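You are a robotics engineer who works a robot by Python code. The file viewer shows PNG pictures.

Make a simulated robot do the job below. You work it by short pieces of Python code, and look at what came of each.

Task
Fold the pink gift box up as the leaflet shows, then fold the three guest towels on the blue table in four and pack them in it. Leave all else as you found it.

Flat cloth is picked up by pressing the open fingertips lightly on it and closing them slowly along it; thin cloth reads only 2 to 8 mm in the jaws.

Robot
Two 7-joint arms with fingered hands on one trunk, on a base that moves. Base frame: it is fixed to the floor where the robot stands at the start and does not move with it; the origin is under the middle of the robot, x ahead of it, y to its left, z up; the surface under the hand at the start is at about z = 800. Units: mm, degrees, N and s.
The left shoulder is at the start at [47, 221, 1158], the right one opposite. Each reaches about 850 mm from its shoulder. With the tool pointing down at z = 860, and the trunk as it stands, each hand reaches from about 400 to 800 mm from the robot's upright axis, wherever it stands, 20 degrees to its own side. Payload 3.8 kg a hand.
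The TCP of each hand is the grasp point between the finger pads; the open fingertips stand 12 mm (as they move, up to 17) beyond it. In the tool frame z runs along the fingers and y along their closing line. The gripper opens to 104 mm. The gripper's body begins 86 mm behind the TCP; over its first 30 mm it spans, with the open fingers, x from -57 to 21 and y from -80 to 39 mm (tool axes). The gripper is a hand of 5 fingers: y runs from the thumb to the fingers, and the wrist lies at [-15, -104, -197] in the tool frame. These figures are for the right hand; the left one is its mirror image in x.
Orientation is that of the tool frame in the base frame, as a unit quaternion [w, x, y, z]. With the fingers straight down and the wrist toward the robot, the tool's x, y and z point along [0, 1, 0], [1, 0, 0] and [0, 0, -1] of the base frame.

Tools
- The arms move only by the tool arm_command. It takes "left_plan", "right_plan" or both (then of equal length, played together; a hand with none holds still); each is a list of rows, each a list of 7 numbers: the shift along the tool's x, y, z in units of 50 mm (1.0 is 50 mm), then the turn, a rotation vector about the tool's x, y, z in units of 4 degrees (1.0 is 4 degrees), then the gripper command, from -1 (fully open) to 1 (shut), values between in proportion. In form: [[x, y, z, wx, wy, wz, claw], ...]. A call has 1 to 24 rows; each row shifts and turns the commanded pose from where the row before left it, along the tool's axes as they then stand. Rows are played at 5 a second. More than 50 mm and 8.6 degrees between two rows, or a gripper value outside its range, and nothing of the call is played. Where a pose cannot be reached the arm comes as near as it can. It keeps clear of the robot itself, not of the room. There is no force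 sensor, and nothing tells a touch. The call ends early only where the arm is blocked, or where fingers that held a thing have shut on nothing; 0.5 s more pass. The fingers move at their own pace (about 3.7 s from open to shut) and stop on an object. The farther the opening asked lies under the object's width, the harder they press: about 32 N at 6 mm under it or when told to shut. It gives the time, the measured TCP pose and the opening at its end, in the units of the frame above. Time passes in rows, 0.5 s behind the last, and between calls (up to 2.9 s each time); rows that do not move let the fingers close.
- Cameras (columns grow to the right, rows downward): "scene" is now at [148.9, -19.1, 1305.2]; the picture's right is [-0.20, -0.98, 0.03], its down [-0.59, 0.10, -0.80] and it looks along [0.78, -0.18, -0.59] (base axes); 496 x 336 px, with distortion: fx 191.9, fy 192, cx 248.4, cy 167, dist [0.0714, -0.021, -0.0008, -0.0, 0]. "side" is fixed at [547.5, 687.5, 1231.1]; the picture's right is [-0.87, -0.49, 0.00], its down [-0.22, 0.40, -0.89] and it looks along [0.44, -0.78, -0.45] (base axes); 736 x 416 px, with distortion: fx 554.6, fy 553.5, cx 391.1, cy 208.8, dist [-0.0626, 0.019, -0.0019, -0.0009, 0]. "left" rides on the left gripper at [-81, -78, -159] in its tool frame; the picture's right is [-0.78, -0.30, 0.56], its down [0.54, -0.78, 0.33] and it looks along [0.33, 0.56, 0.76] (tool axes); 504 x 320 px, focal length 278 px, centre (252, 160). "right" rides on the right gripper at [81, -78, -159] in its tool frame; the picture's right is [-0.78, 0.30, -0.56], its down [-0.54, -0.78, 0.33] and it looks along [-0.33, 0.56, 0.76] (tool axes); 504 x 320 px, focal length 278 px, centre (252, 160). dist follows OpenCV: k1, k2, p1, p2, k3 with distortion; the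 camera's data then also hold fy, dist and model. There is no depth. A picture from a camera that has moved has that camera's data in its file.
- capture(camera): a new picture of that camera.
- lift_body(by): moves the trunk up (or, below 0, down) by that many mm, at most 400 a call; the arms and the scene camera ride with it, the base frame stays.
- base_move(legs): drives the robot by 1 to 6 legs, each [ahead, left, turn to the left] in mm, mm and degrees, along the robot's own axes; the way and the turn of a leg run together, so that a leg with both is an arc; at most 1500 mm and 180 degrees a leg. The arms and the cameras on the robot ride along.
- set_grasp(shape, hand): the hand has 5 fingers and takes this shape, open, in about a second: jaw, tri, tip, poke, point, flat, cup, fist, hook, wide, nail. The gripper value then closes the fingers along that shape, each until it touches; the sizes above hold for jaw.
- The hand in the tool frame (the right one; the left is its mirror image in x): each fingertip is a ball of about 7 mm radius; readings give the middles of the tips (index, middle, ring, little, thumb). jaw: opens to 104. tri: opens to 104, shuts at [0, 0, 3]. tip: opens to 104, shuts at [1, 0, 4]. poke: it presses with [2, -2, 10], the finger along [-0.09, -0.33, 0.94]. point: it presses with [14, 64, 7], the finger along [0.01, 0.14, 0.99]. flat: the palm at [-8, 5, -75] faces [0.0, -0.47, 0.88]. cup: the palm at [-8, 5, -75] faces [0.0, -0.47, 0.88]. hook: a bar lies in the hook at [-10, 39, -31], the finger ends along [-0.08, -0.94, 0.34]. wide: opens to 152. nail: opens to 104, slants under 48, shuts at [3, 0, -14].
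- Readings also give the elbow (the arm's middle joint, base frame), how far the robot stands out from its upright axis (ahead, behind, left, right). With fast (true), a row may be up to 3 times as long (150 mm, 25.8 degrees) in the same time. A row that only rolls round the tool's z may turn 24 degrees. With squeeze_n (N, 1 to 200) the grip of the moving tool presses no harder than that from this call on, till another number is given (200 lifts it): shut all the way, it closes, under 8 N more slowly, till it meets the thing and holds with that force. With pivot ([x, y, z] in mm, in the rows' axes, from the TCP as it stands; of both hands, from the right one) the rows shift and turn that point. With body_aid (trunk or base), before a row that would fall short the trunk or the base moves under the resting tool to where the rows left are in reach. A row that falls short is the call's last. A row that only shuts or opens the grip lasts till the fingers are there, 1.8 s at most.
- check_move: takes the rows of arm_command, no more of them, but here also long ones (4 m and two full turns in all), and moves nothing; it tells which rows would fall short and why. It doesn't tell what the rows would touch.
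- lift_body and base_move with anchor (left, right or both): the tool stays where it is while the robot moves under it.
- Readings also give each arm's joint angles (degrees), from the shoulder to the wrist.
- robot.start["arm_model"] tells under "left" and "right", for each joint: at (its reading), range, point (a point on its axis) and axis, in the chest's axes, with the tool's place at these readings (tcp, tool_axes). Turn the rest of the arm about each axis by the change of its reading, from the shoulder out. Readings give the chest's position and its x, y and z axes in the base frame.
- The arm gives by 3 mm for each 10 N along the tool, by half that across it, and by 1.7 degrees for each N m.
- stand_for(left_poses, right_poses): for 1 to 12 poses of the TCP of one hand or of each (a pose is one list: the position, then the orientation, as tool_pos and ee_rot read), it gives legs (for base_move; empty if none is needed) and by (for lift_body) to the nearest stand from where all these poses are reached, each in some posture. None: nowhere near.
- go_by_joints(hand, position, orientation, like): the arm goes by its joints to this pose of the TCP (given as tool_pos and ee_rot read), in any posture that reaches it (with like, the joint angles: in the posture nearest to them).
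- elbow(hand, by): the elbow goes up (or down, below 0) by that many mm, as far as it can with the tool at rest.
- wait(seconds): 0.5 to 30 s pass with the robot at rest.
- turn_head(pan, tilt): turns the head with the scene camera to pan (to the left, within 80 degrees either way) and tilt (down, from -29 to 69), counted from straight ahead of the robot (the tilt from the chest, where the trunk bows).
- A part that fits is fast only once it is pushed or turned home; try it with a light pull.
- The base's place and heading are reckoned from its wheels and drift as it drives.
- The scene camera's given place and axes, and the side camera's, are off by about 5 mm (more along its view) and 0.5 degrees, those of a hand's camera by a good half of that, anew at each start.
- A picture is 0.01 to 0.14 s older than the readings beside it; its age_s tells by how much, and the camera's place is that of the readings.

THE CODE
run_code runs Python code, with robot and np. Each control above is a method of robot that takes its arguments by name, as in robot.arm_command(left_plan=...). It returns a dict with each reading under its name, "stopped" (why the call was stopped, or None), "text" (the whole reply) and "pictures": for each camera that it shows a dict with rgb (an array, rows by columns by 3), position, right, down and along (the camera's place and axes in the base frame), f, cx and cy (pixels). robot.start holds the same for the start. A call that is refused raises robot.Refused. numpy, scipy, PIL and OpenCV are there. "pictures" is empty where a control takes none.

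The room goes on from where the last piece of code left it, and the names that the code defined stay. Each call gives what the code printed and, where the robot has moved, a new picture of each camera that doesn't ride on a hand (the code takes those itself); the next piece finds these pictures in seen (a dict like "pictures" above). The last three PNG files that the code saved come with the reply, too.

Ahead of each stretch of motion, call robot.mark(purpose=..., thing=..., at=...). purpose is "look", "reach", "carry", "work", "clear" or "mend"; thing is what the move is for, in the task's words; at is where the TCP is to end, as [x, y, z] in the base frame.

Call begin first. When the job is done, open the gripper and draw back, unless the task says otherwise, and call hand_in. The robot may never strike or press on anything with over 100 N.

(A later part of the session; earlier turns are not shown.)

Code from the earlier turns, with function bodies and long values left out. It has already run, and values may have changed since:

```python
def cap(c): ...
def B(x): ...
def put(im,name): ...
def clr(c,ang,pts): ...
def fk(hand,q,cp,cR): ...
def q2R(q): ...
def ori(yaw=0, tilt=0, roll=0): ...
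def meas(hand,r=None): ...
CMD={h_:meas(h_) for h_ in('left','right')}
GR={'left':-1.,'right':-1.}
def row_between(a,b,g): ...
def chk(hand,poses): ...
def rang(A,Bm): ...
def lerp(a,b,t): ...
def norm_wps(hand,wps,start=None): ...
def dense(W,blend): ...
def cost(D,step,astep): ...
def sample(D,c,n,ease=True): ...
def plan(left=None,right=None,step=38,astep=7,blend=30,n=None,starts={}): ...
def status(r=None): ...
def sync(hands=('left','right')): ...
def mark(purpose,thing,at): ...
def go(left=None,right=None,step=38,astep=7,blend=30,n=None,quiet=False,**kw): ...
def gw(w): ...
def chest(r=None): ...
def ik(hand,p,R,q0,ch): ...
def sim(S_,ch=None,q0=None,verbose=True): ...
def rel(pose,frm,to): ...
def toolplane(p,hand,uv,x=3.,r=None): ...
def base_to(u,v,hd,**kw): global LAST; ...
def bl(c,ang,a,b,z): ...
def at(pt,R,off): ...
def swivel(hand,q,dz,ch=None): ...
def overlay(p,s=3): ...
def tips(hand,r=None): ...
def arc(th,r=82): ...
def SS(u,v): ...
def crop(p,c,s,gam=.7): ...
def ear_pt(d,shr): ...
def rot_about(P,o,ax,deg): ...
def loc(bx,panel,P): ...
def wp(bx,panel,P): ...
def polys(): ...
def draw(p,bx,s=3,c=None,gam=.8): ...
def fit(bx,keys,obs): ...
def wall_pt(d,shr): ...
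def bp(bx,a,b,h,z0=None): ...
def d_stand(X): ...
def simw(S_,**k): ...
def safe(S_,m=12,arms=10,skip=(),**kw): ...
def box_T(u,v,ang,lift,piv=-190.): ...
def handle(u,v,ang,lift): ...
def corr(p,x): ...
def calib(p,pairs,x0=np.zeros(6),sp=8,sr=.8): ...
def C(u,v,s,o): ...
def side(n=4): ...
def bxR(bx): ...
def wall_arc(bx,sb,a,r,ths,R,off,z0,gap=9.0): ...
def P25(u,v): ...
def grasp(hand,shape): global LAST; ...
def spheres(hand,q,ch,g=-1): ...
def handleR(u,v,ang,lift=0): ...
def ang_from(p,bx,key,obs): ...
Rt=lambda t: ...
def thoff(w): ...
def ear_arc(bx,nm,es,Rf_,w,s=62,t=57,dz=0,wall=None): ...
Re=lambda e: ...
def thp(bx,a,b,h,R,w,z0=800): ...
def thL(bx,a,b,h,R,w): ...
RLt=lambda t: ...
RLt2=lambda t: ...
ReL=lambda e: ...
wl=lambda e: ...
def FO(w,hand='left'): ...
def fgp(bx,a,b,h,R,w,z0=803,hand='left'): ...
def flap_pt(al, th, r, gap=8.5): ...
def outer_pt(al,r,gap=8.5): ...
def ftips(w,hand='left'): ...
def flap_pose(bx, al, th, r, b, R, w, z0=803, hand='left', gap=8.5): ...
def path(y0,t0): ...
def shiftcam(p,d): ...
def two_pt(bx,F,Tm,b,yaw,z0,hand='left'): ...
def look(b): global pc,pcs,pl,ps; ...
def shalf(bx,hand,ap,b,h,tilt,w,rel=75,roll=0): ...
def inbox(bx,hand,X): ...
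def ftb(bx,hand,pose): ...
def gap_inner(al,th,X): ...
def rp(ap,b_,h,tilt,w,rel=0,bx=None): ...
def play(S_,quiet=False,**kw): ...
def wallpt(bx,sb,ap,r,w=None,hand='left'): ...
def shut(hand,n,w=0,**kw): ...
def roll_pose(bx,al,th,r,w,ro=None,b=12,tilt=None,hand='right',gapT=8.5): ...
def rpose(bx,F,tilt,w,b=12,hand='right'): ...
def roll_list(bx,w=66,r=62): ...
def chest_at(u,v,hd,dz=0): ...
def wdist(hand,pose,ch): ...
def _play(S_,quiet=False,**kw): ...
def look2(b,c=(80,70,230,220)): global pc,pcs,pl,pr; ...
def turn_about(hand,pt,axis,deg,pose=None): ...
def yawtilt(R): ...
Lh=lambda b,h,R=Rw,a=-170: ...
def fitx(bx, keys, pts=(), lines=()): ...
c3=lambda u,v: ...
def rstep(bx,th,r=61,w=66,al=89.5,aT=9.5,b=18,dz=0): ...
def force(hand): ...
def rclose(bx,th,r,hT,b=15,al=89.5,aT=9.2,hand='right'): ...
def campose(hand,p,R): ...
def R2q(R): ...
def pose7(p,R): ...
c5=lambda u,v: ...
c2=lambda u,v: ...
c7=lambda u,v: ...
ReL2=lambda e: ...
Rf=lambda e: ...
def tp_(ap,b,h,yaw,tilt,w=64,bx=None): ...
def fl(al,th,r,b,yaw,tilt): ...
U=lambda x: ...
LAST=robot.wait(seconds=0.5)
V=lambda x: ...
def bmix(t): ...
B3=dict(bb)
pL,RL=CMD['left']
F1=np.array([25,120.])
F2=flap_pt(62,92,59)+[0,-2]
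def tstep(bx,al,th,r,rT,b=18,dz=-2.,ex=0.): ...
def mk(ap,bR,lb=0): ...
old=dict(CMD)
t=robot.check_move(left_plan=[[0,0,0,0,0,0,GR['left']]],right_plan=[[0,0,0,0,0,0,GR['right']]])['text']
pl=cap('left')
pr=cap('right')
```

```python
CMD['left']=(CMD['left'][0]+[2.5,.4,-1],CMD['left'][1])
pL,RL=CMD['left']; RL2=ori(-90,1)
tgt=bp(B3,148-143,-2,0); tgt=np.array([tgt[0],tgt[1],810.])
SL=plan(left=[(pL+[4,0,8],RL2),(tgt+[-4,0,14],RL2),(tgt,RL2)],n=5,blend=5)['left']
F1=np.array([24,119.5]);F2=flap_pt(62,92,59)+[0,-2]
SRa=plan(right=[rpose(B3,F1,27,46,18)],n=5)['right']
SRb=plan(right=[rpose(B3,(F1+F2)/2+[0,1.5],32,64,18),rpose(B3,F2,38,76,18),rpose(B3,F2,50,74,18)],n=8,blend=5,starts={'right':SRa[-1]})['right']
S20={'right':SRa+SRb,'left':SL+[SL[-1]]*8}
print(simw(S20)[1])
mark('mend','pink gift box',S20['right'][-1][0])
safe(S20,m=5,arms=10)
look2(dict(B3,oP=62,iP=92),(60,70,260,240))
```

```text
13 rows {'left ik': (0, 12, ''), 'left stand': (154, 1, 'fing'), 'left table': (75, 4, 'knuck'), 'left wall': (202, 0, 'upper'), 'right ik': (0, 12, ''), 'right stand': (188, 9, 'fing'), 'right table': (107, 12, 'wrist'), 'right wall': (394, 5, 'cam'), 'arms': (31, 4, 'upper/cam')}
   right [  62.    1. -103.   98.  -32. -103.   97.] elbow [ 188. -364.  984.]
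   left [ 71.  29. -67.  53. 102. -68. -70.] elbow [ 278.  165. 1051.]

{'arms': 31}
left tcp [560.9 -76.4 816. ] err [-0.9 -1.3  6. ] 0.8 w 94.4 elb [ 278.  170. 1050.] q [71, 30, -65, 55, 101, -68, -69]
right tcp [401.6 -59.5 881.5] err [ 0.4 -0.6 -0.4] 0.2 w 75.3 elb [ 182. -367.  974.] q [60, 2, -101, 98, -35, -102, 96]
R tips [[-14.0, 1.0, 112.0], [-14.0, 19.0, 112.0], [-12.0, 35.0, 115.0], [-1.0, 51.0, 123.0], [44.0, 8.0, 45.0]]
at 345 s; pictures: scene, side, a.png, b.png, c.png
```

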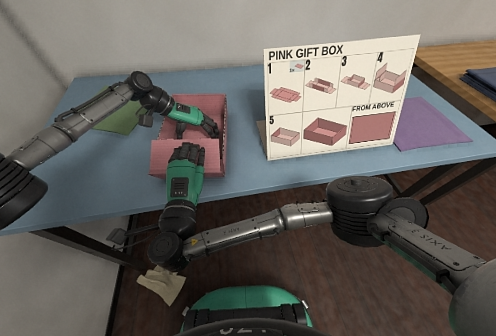

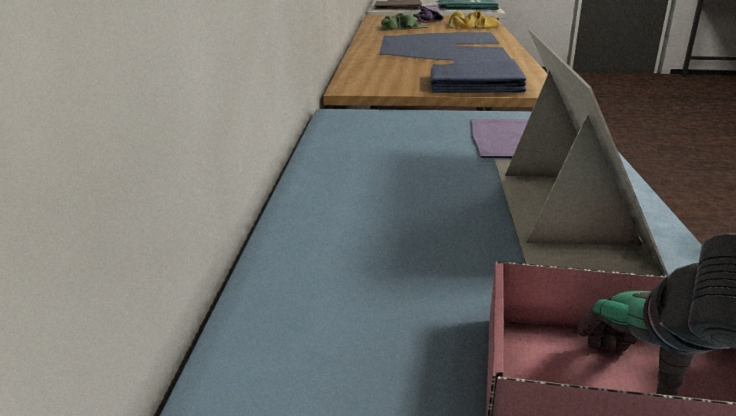

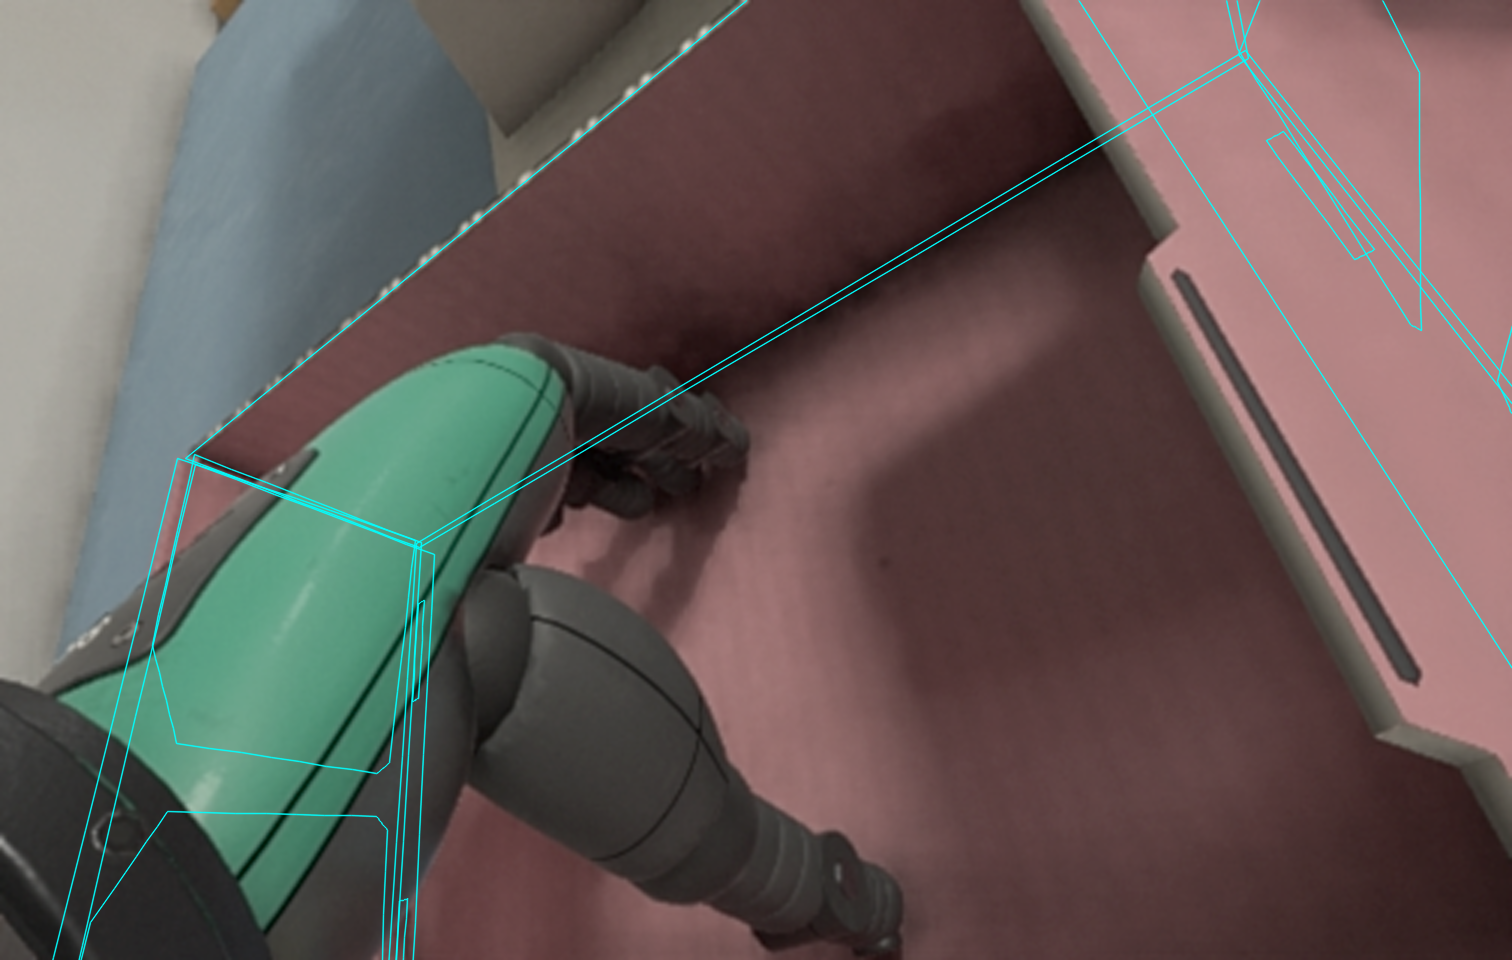

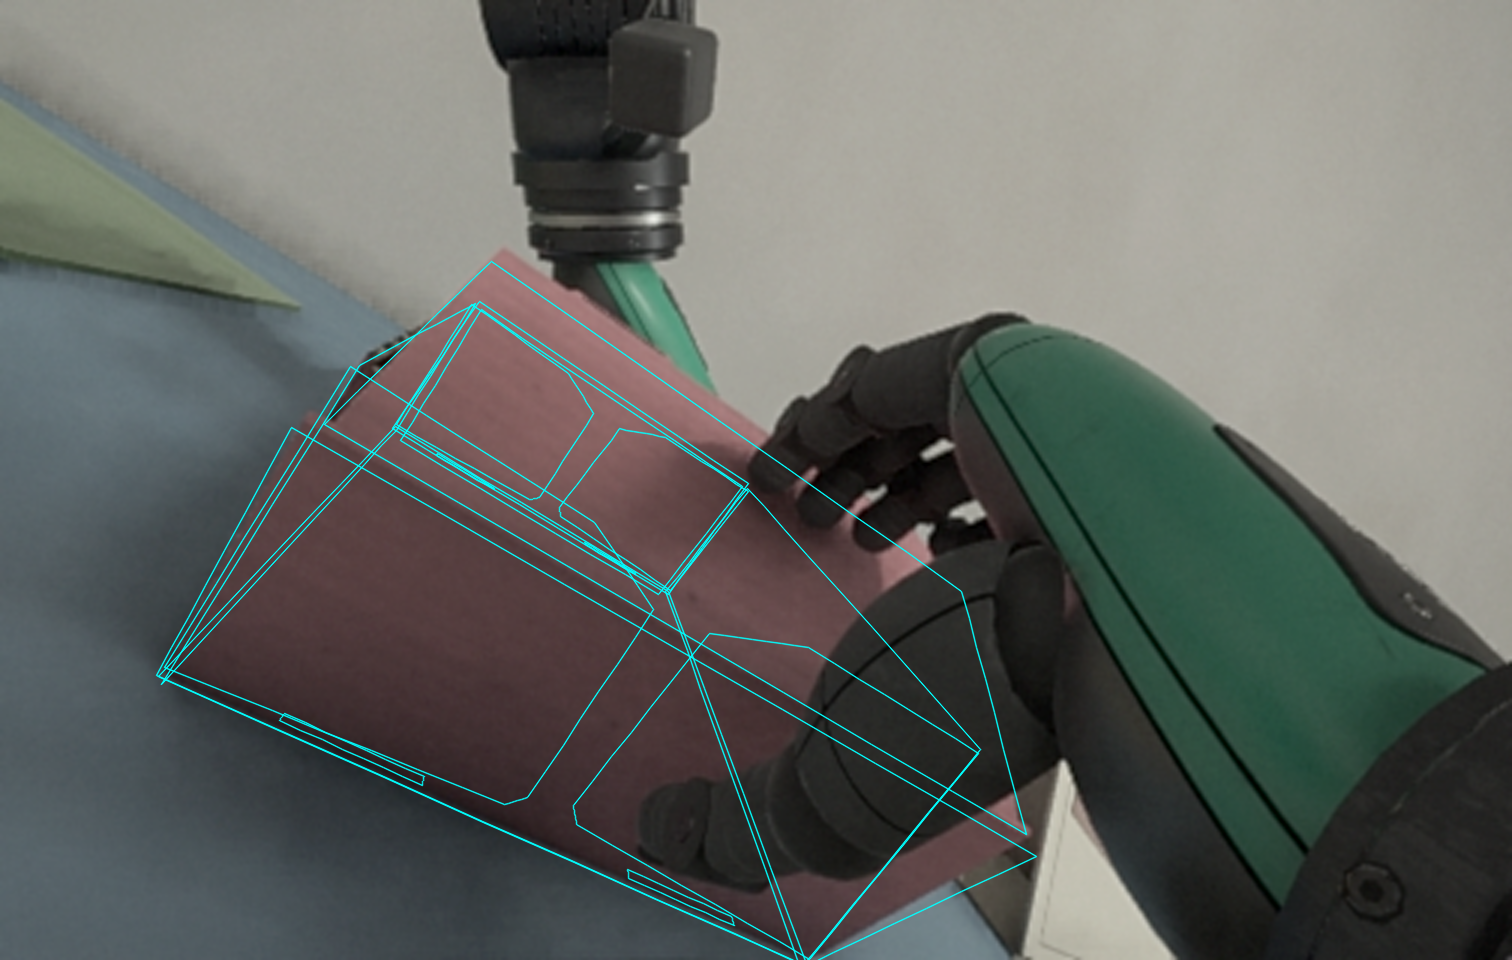

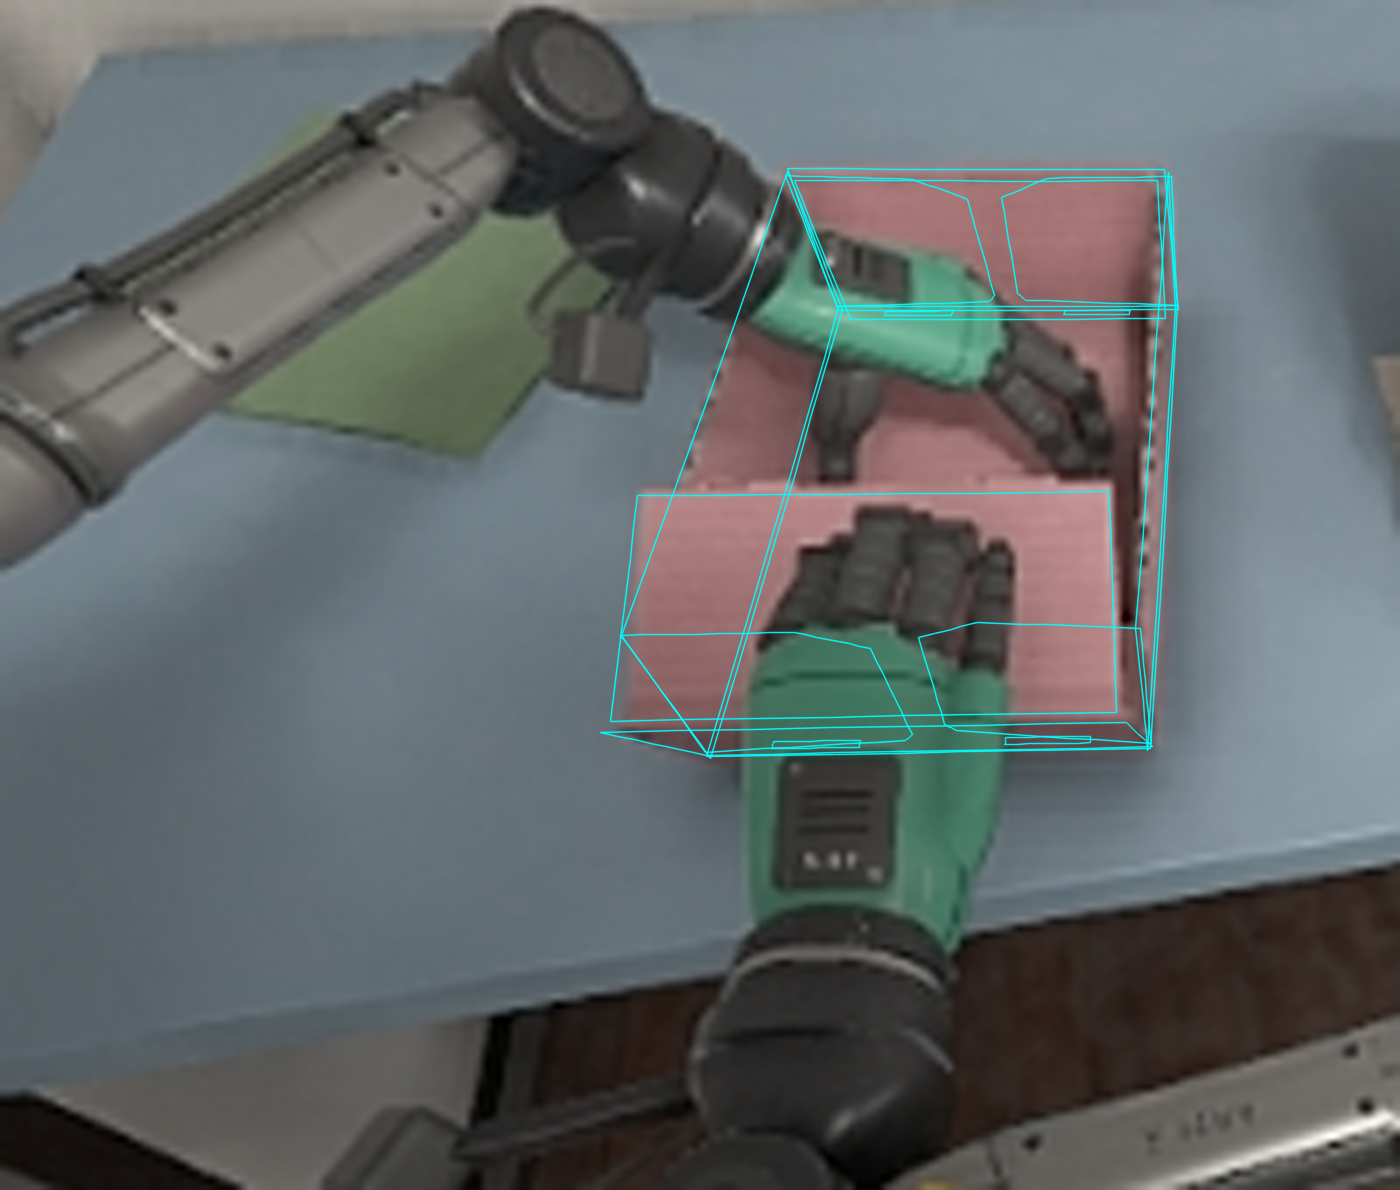

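```python
W=[tstep(B3,al,th,r,rT,ex=1.5) for al,th,r,rT in((67,89,55,60),(75,90,56,62),(83,92,57,63),(89.5,95,58,63))]+[rstep(B3,104,r=58,w=64,aT=10.2,dz=-1.5)]
S21=plan(right=W,step=12,astep=5,blend=4)
for ps in S21['right']:
    t=ftb(B3,'right',ps); print('  thumb',t[-1].round(),'mid',t[1].round(),'yt',np.round(yawtilt(ps[1])), 'w',round((1-ps[2])*52))
mark('work','pink gift box',S21['right'][-1][0])
safe(S21,m=5,arms=10)
look2(dict(B3,oP=90,iP=104),(60,70,260,240))
```

```text
thumb [37.  7. 51.] mid [-17.  18. 112.] yt [-9. 50.] w 67
  thumb [31.  7. 56.] mid [-25.  18. 110.] yt [-9. 45.] w 63
  thumb [28.  7. 59.] mid [-32.  18. 109.] yt [-9. 41.] w 63
  thumb [24.  7. 61.] mid [-39.  18. 106.] yt [-9. 36.] w 63
  thumb [21.  7. 63.] mid [-46.  18. 102.] yt [-9. 32.] w 63
  thumb [17.  7. 64.] mid [-53.  18.  98.] yt [-9. 27.] w 64
  thumb [14.  7. 65.] mid [-59.  18.  94.] yt [-9. 22.] w 64
  thumb [11.  7. 61.] mid [-64.  18.  86.] yt [-9. 19.] w 64
  thumb [11.  7. 56.] mid [-64.  18.  81.] yt [-9. 19.] w 64
{}
left tcp [561.2 -77.1 816.9] err [-0.6 -2.   6.9] 0.9 w 93.0 elb [ 278.  170. 1050.] q [71, 30, -65, 54, 101, -68, -69]
right tcp [444.  -66.1 872. ] err [-0.4 -0.4 -0.6] 0.3 w 65.3 elb [ 185. -367.  978.] q [58, 2, -79, 96, -5, -93, 79]
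R tips [[-63.0, 2.0, 81.0], [-64.0, 19.0, 81.0], [-63.0, 34.0, 85.0], [-60.0, 49.0, 97.0], [12.0, 8.0, 56.0]]
at 348 s; pictures: scene, side, a.png, b.png, c.png
```

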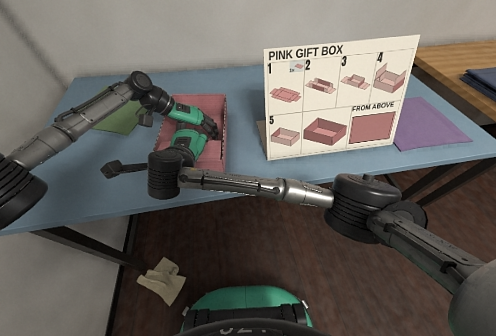

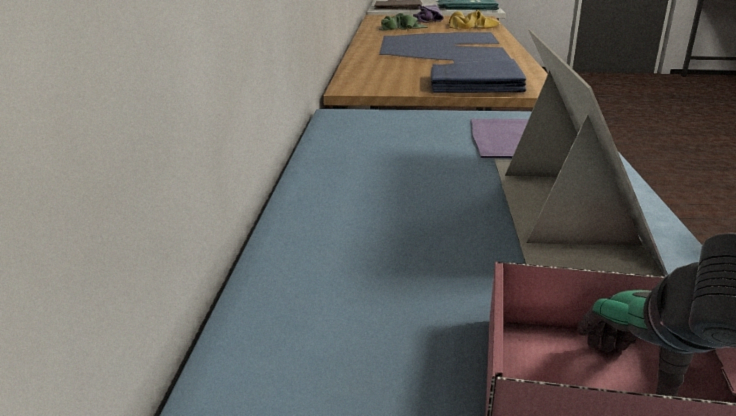

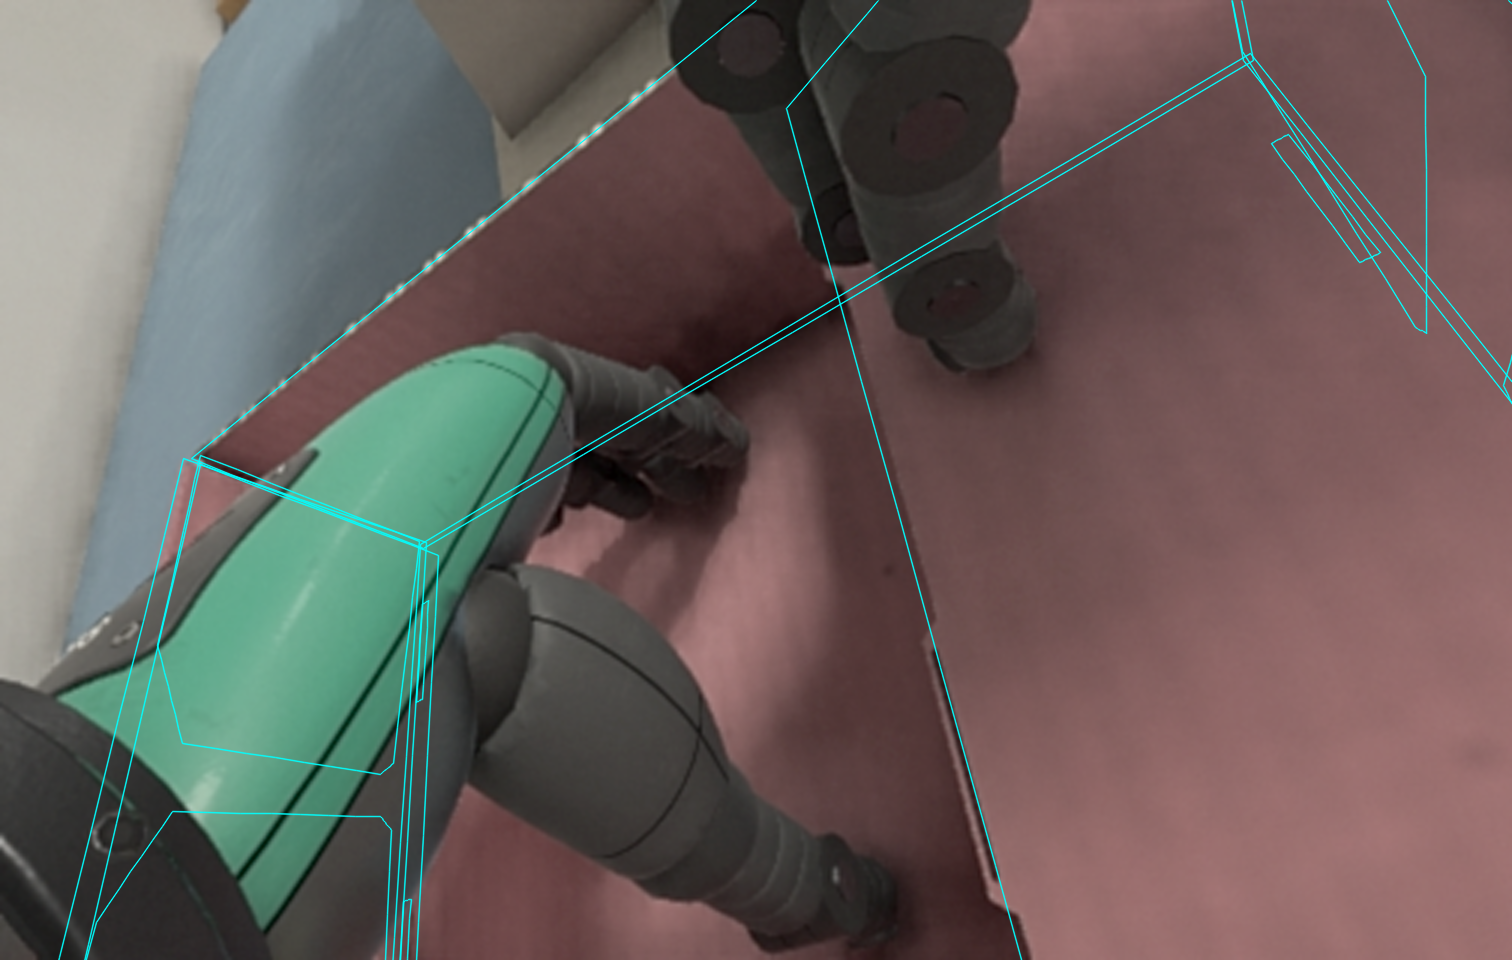

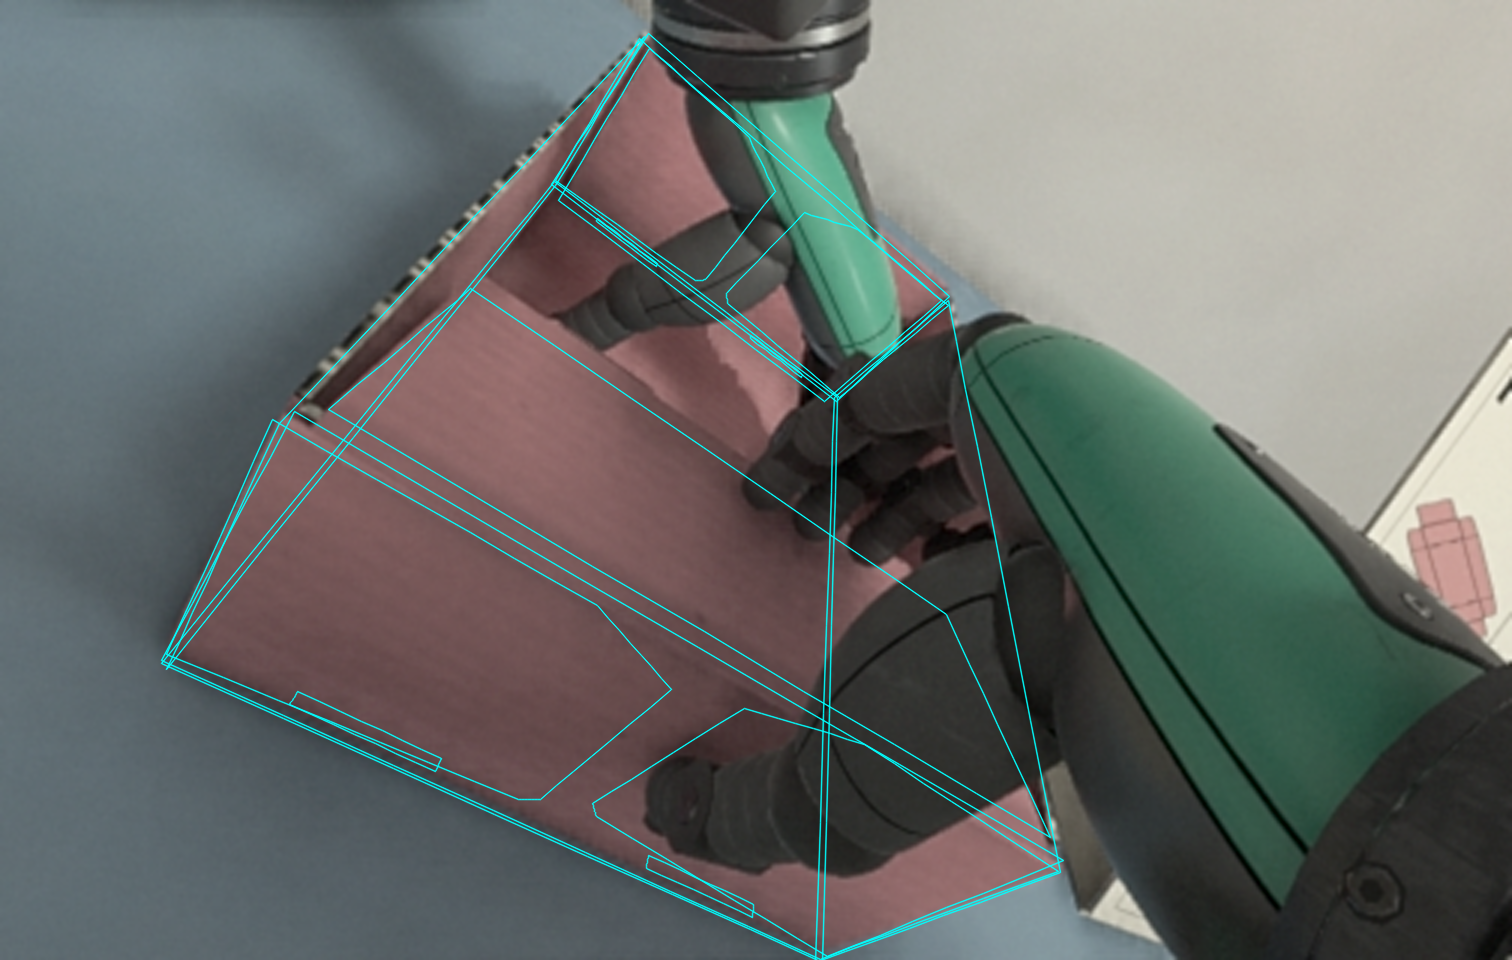

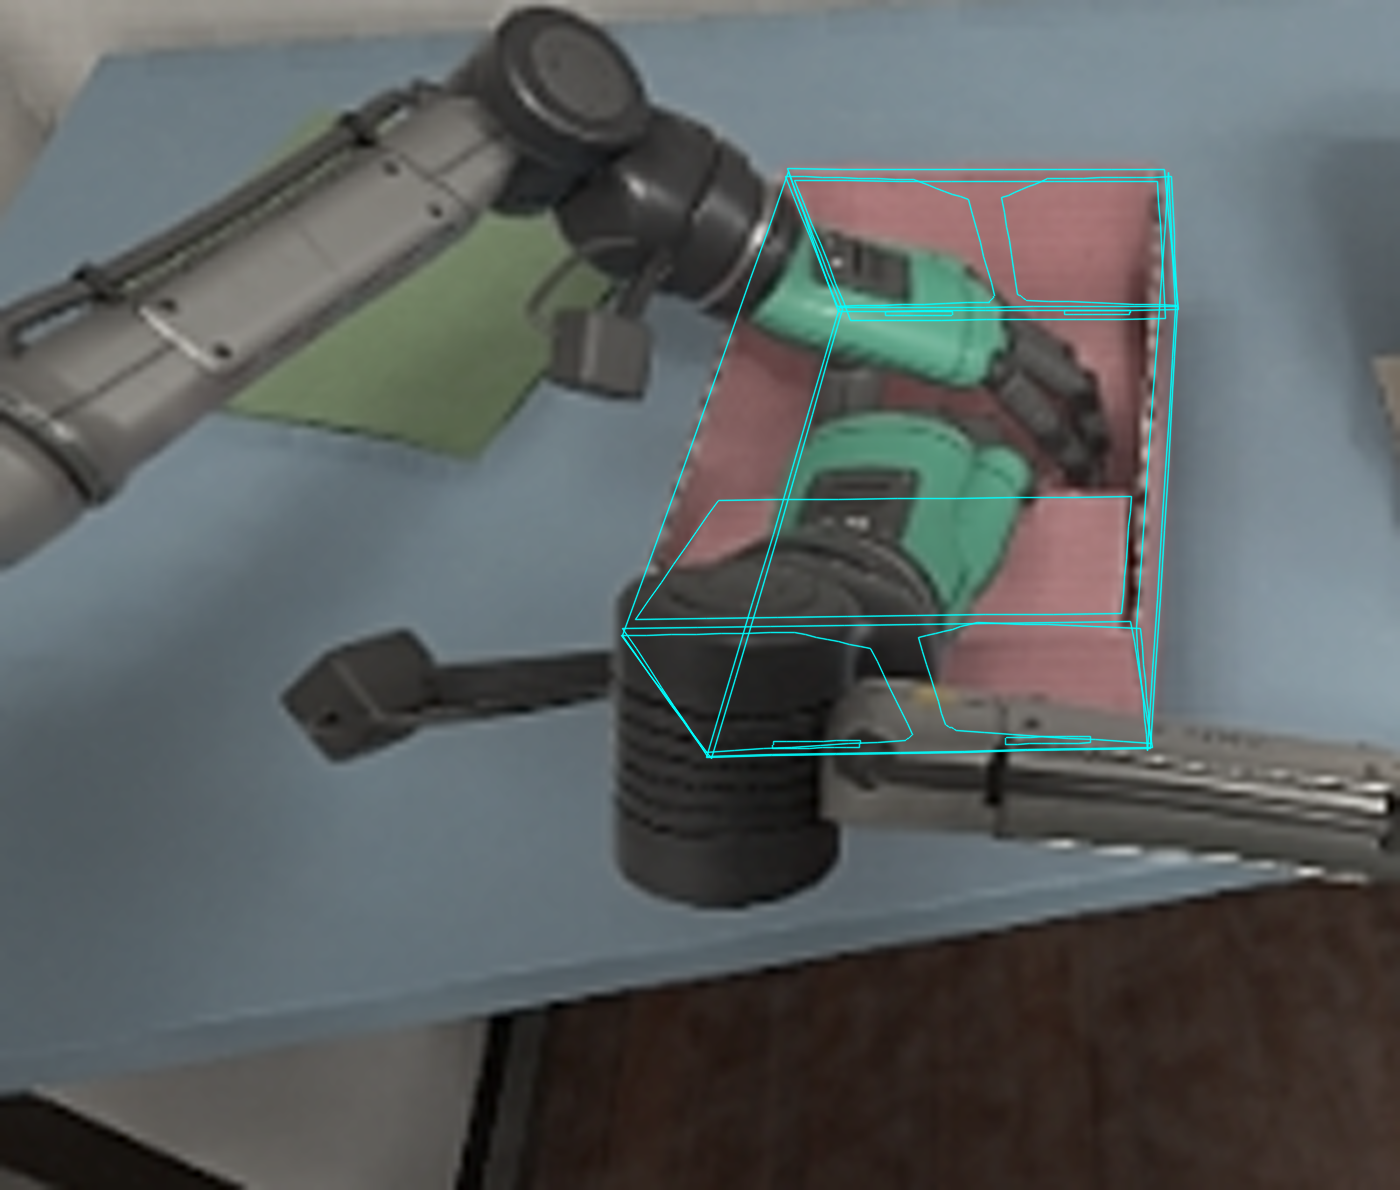

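```python
def verr(h_='right'): return meas(h_)[0]-CMD[h_][0]
mark('work','pink gift box',rclose(B3,161,58,31,aT=10)[0])
safe(plan(right=[rstep(B3,111,r=58,w=63,aT=10.2,dz=-1.5),rstep(B3,118,r=58,w=62,aT=10.2,dz=-1.5)],step=10,astep=5,blend=3),m=5,arms=10,quiet=False)
if verr()[2]<5:
    W=[rclose(B3,th,r,31,aT=10,b=16) for th,r in ((126,58),(135,58))]
    safe(plan(right=W,step=9,astep=5,blend=3),m=5,arms=10)
    if verr()[2]<6:
        W=[rclose(B3,th,r,31,aT=10,b=15) for th,r in ((145,58),(153,58),(161,58))]
        safe(plan(right=W,n=5,blend=3),m=5,arms=10)
look2(dict(B3,oP=90,iP=161),(60,70,260,240))
```

```text
{}
left tcp [561.2 -76.6 817. ] err [-0.5 -1.5  7. ] 0.9 w 93.5 elb [ 279.  169. 1050.] q [71, 30, -65, 54, 101, -68, -69]
right tcp [442.7 -65.7 859.4] err [-0.4 -0.3  2. ] 0.4 w 58.9 elb [ 180. -369.  972.] q [57, 2, -80, 95, -7, -91, 80]
{}
left tcp [561.2 -76.5 816.5] err [-0.6 -1.3  6.5] 0.7 w 91.3 elb [ 279.  169. 1050.] q [71, 30, -65, 54, 101, -68, -69]
right tcp [439.7 -63.4 846.8] err [-0.3 -0.5  1. ] 0.3 w 51.0 elb [ 178. -364.  969.] q [56, 2, -79, 93, -6, -91, 80]
{}
left tcp [561.4 -76.1 816.6] err [-0.4 -1.   6.6] 0.7 w 91.4 elb [ 279.  169. 1050.] q [71, 30, -65, 54, 101, -68, -69]
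right tcp [431.3 -60.9 836. ] err [-0.4 -0.3 -0.5] 0.3 w 35.1 elb [ 183. -352.  974.] q [57, -1, -72, 88, 9, -93, 72]
R tips [[-35.0, -1.0, 34.0], [-36.0, 15.0, 33.0], [-39.0, 31.0, 36.0], [-36.0, 47.0, 48.0], [7.0, 4.0, 33.0]]
at 352 s; pictures: scene, side, a.png, b.png, c.png
```

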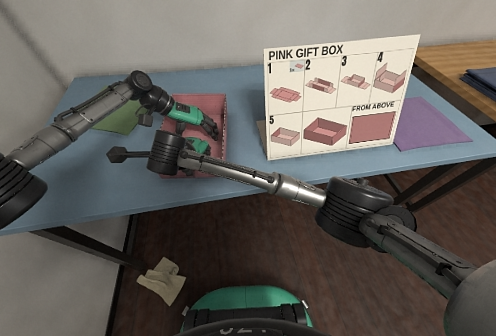

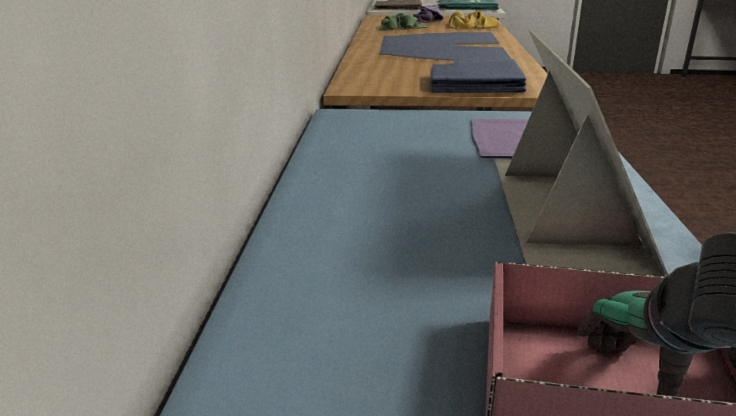

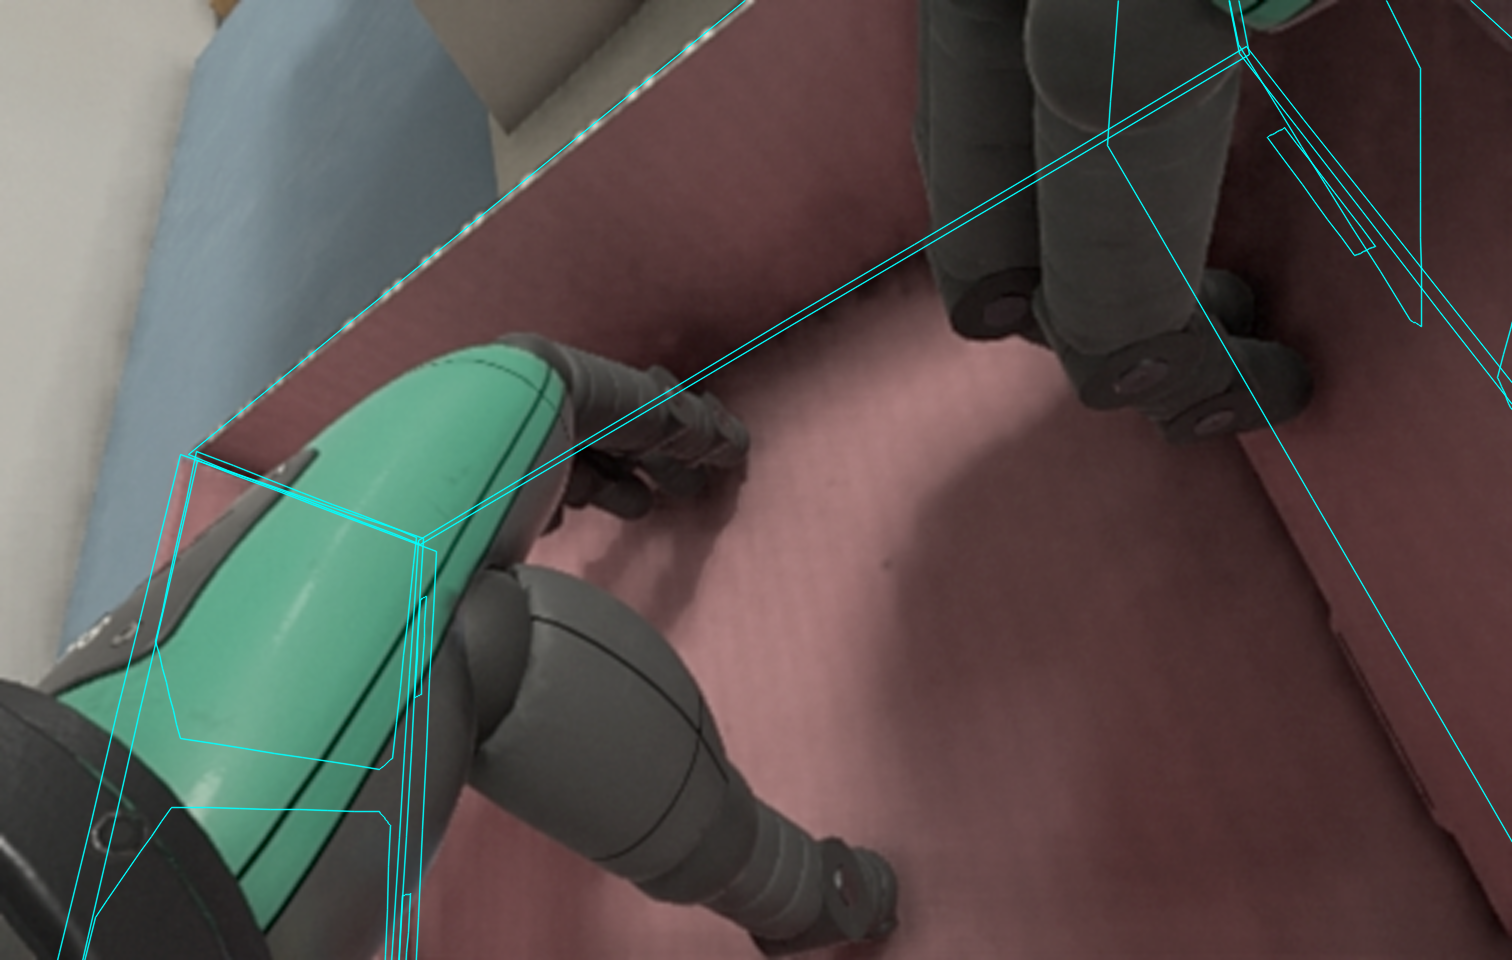

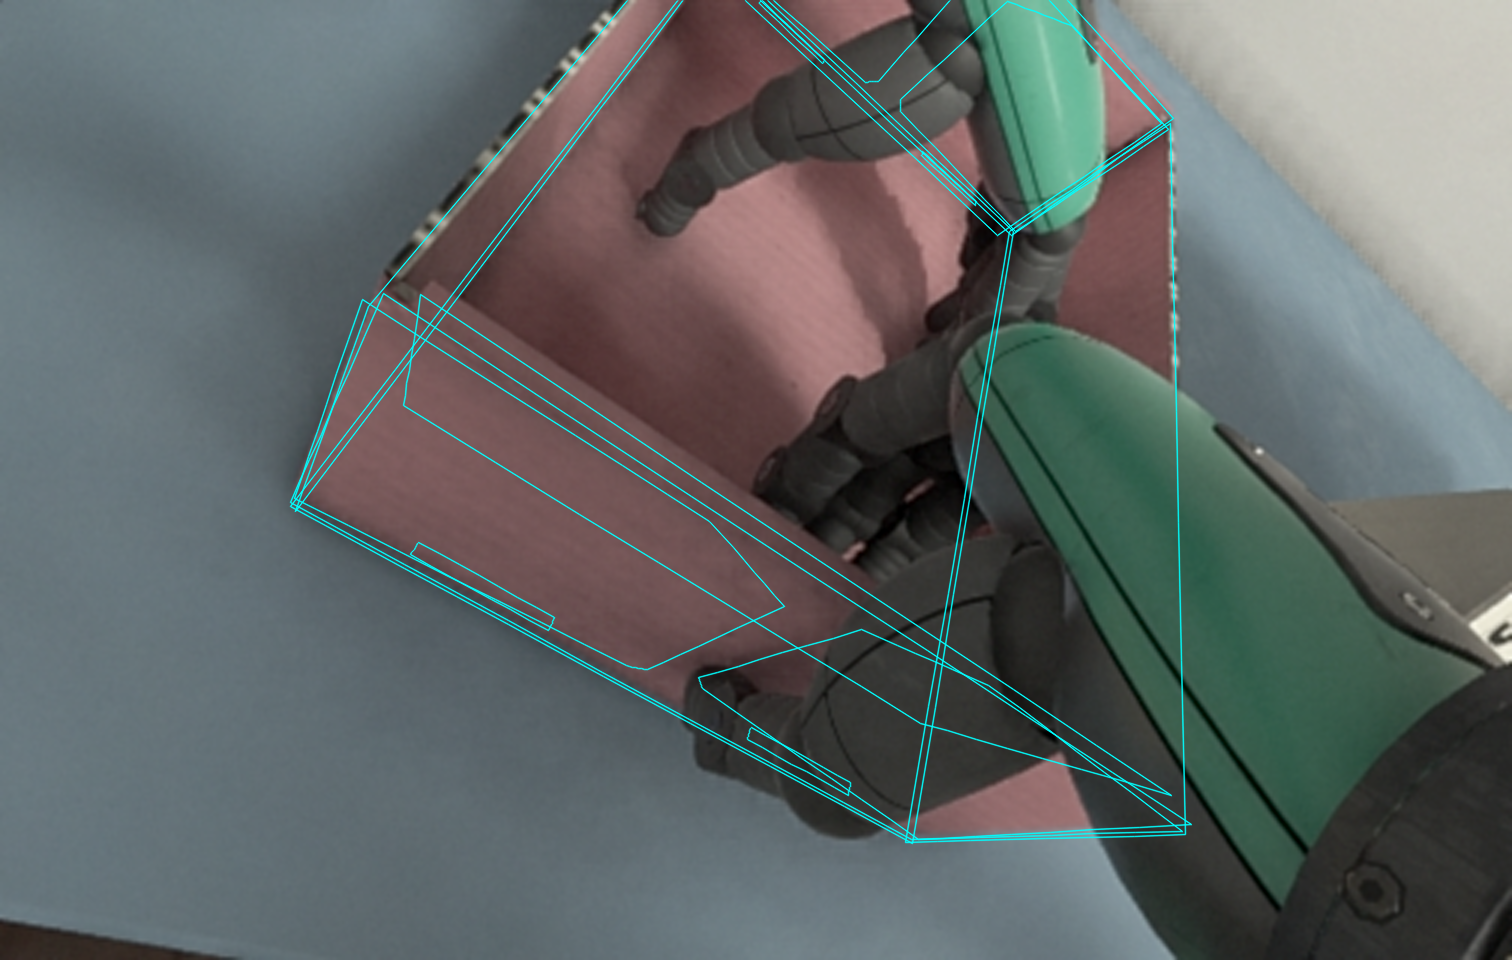

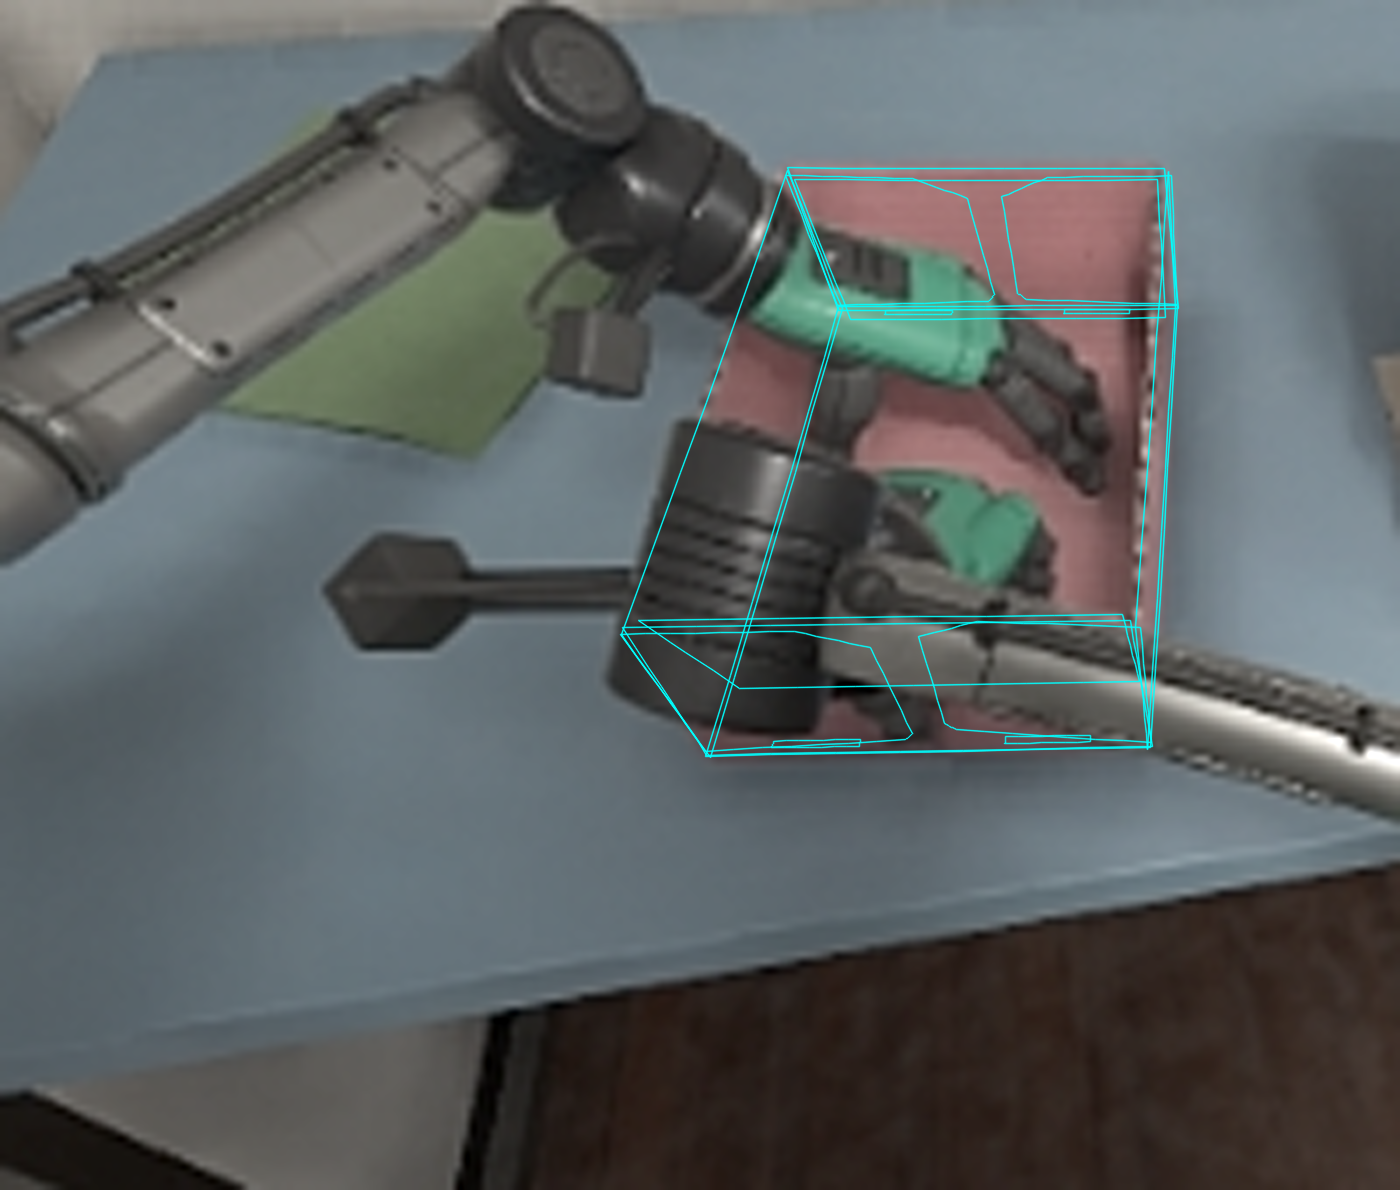

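```python
p,R=CMD['right']; print(inbox(B3,'right',p))
da=bxR(B3)[0]; p2=p+da*6.5
R2=ori(-9,0)
mark('work','pink gift box',p2)
rows=[(p+(p2-p)*t,R2,1.) for t in (.25,.5,.75,1,1,1,1)]
play({'right':rows},squeeze_n=33)
look2(dict(B3,oP=90,iP=180),(60,70,260,240))
```

```text
[[-12.22409672   4.          35.97605377]]
left tcp [560.  -76.5 816.7] err [-1.7 -1.4  6.7] 0.5 w 91.9 elb [ 279.  169. 1050.] q [71, 30, -65, 55, 101, -68, -69]
right tcp [425.8 -60.6 836.3] err [ 0.6 -1.  -0.2] 0.4 w 22.0 elb [ 182. -352.  973.] q [56, -1, -71, 89, 10, -94, 72]
R tips [[-26.0, -1.0, 32.0], [-27.0, 16.0, 33.0], [-25.0, 32.0, 37.0], [-23.0, 48.0, 48.0], [8.0, 4.0, 35.0]]
at 354 s; pictures: scene, side, a.png, b.png, c.png
```

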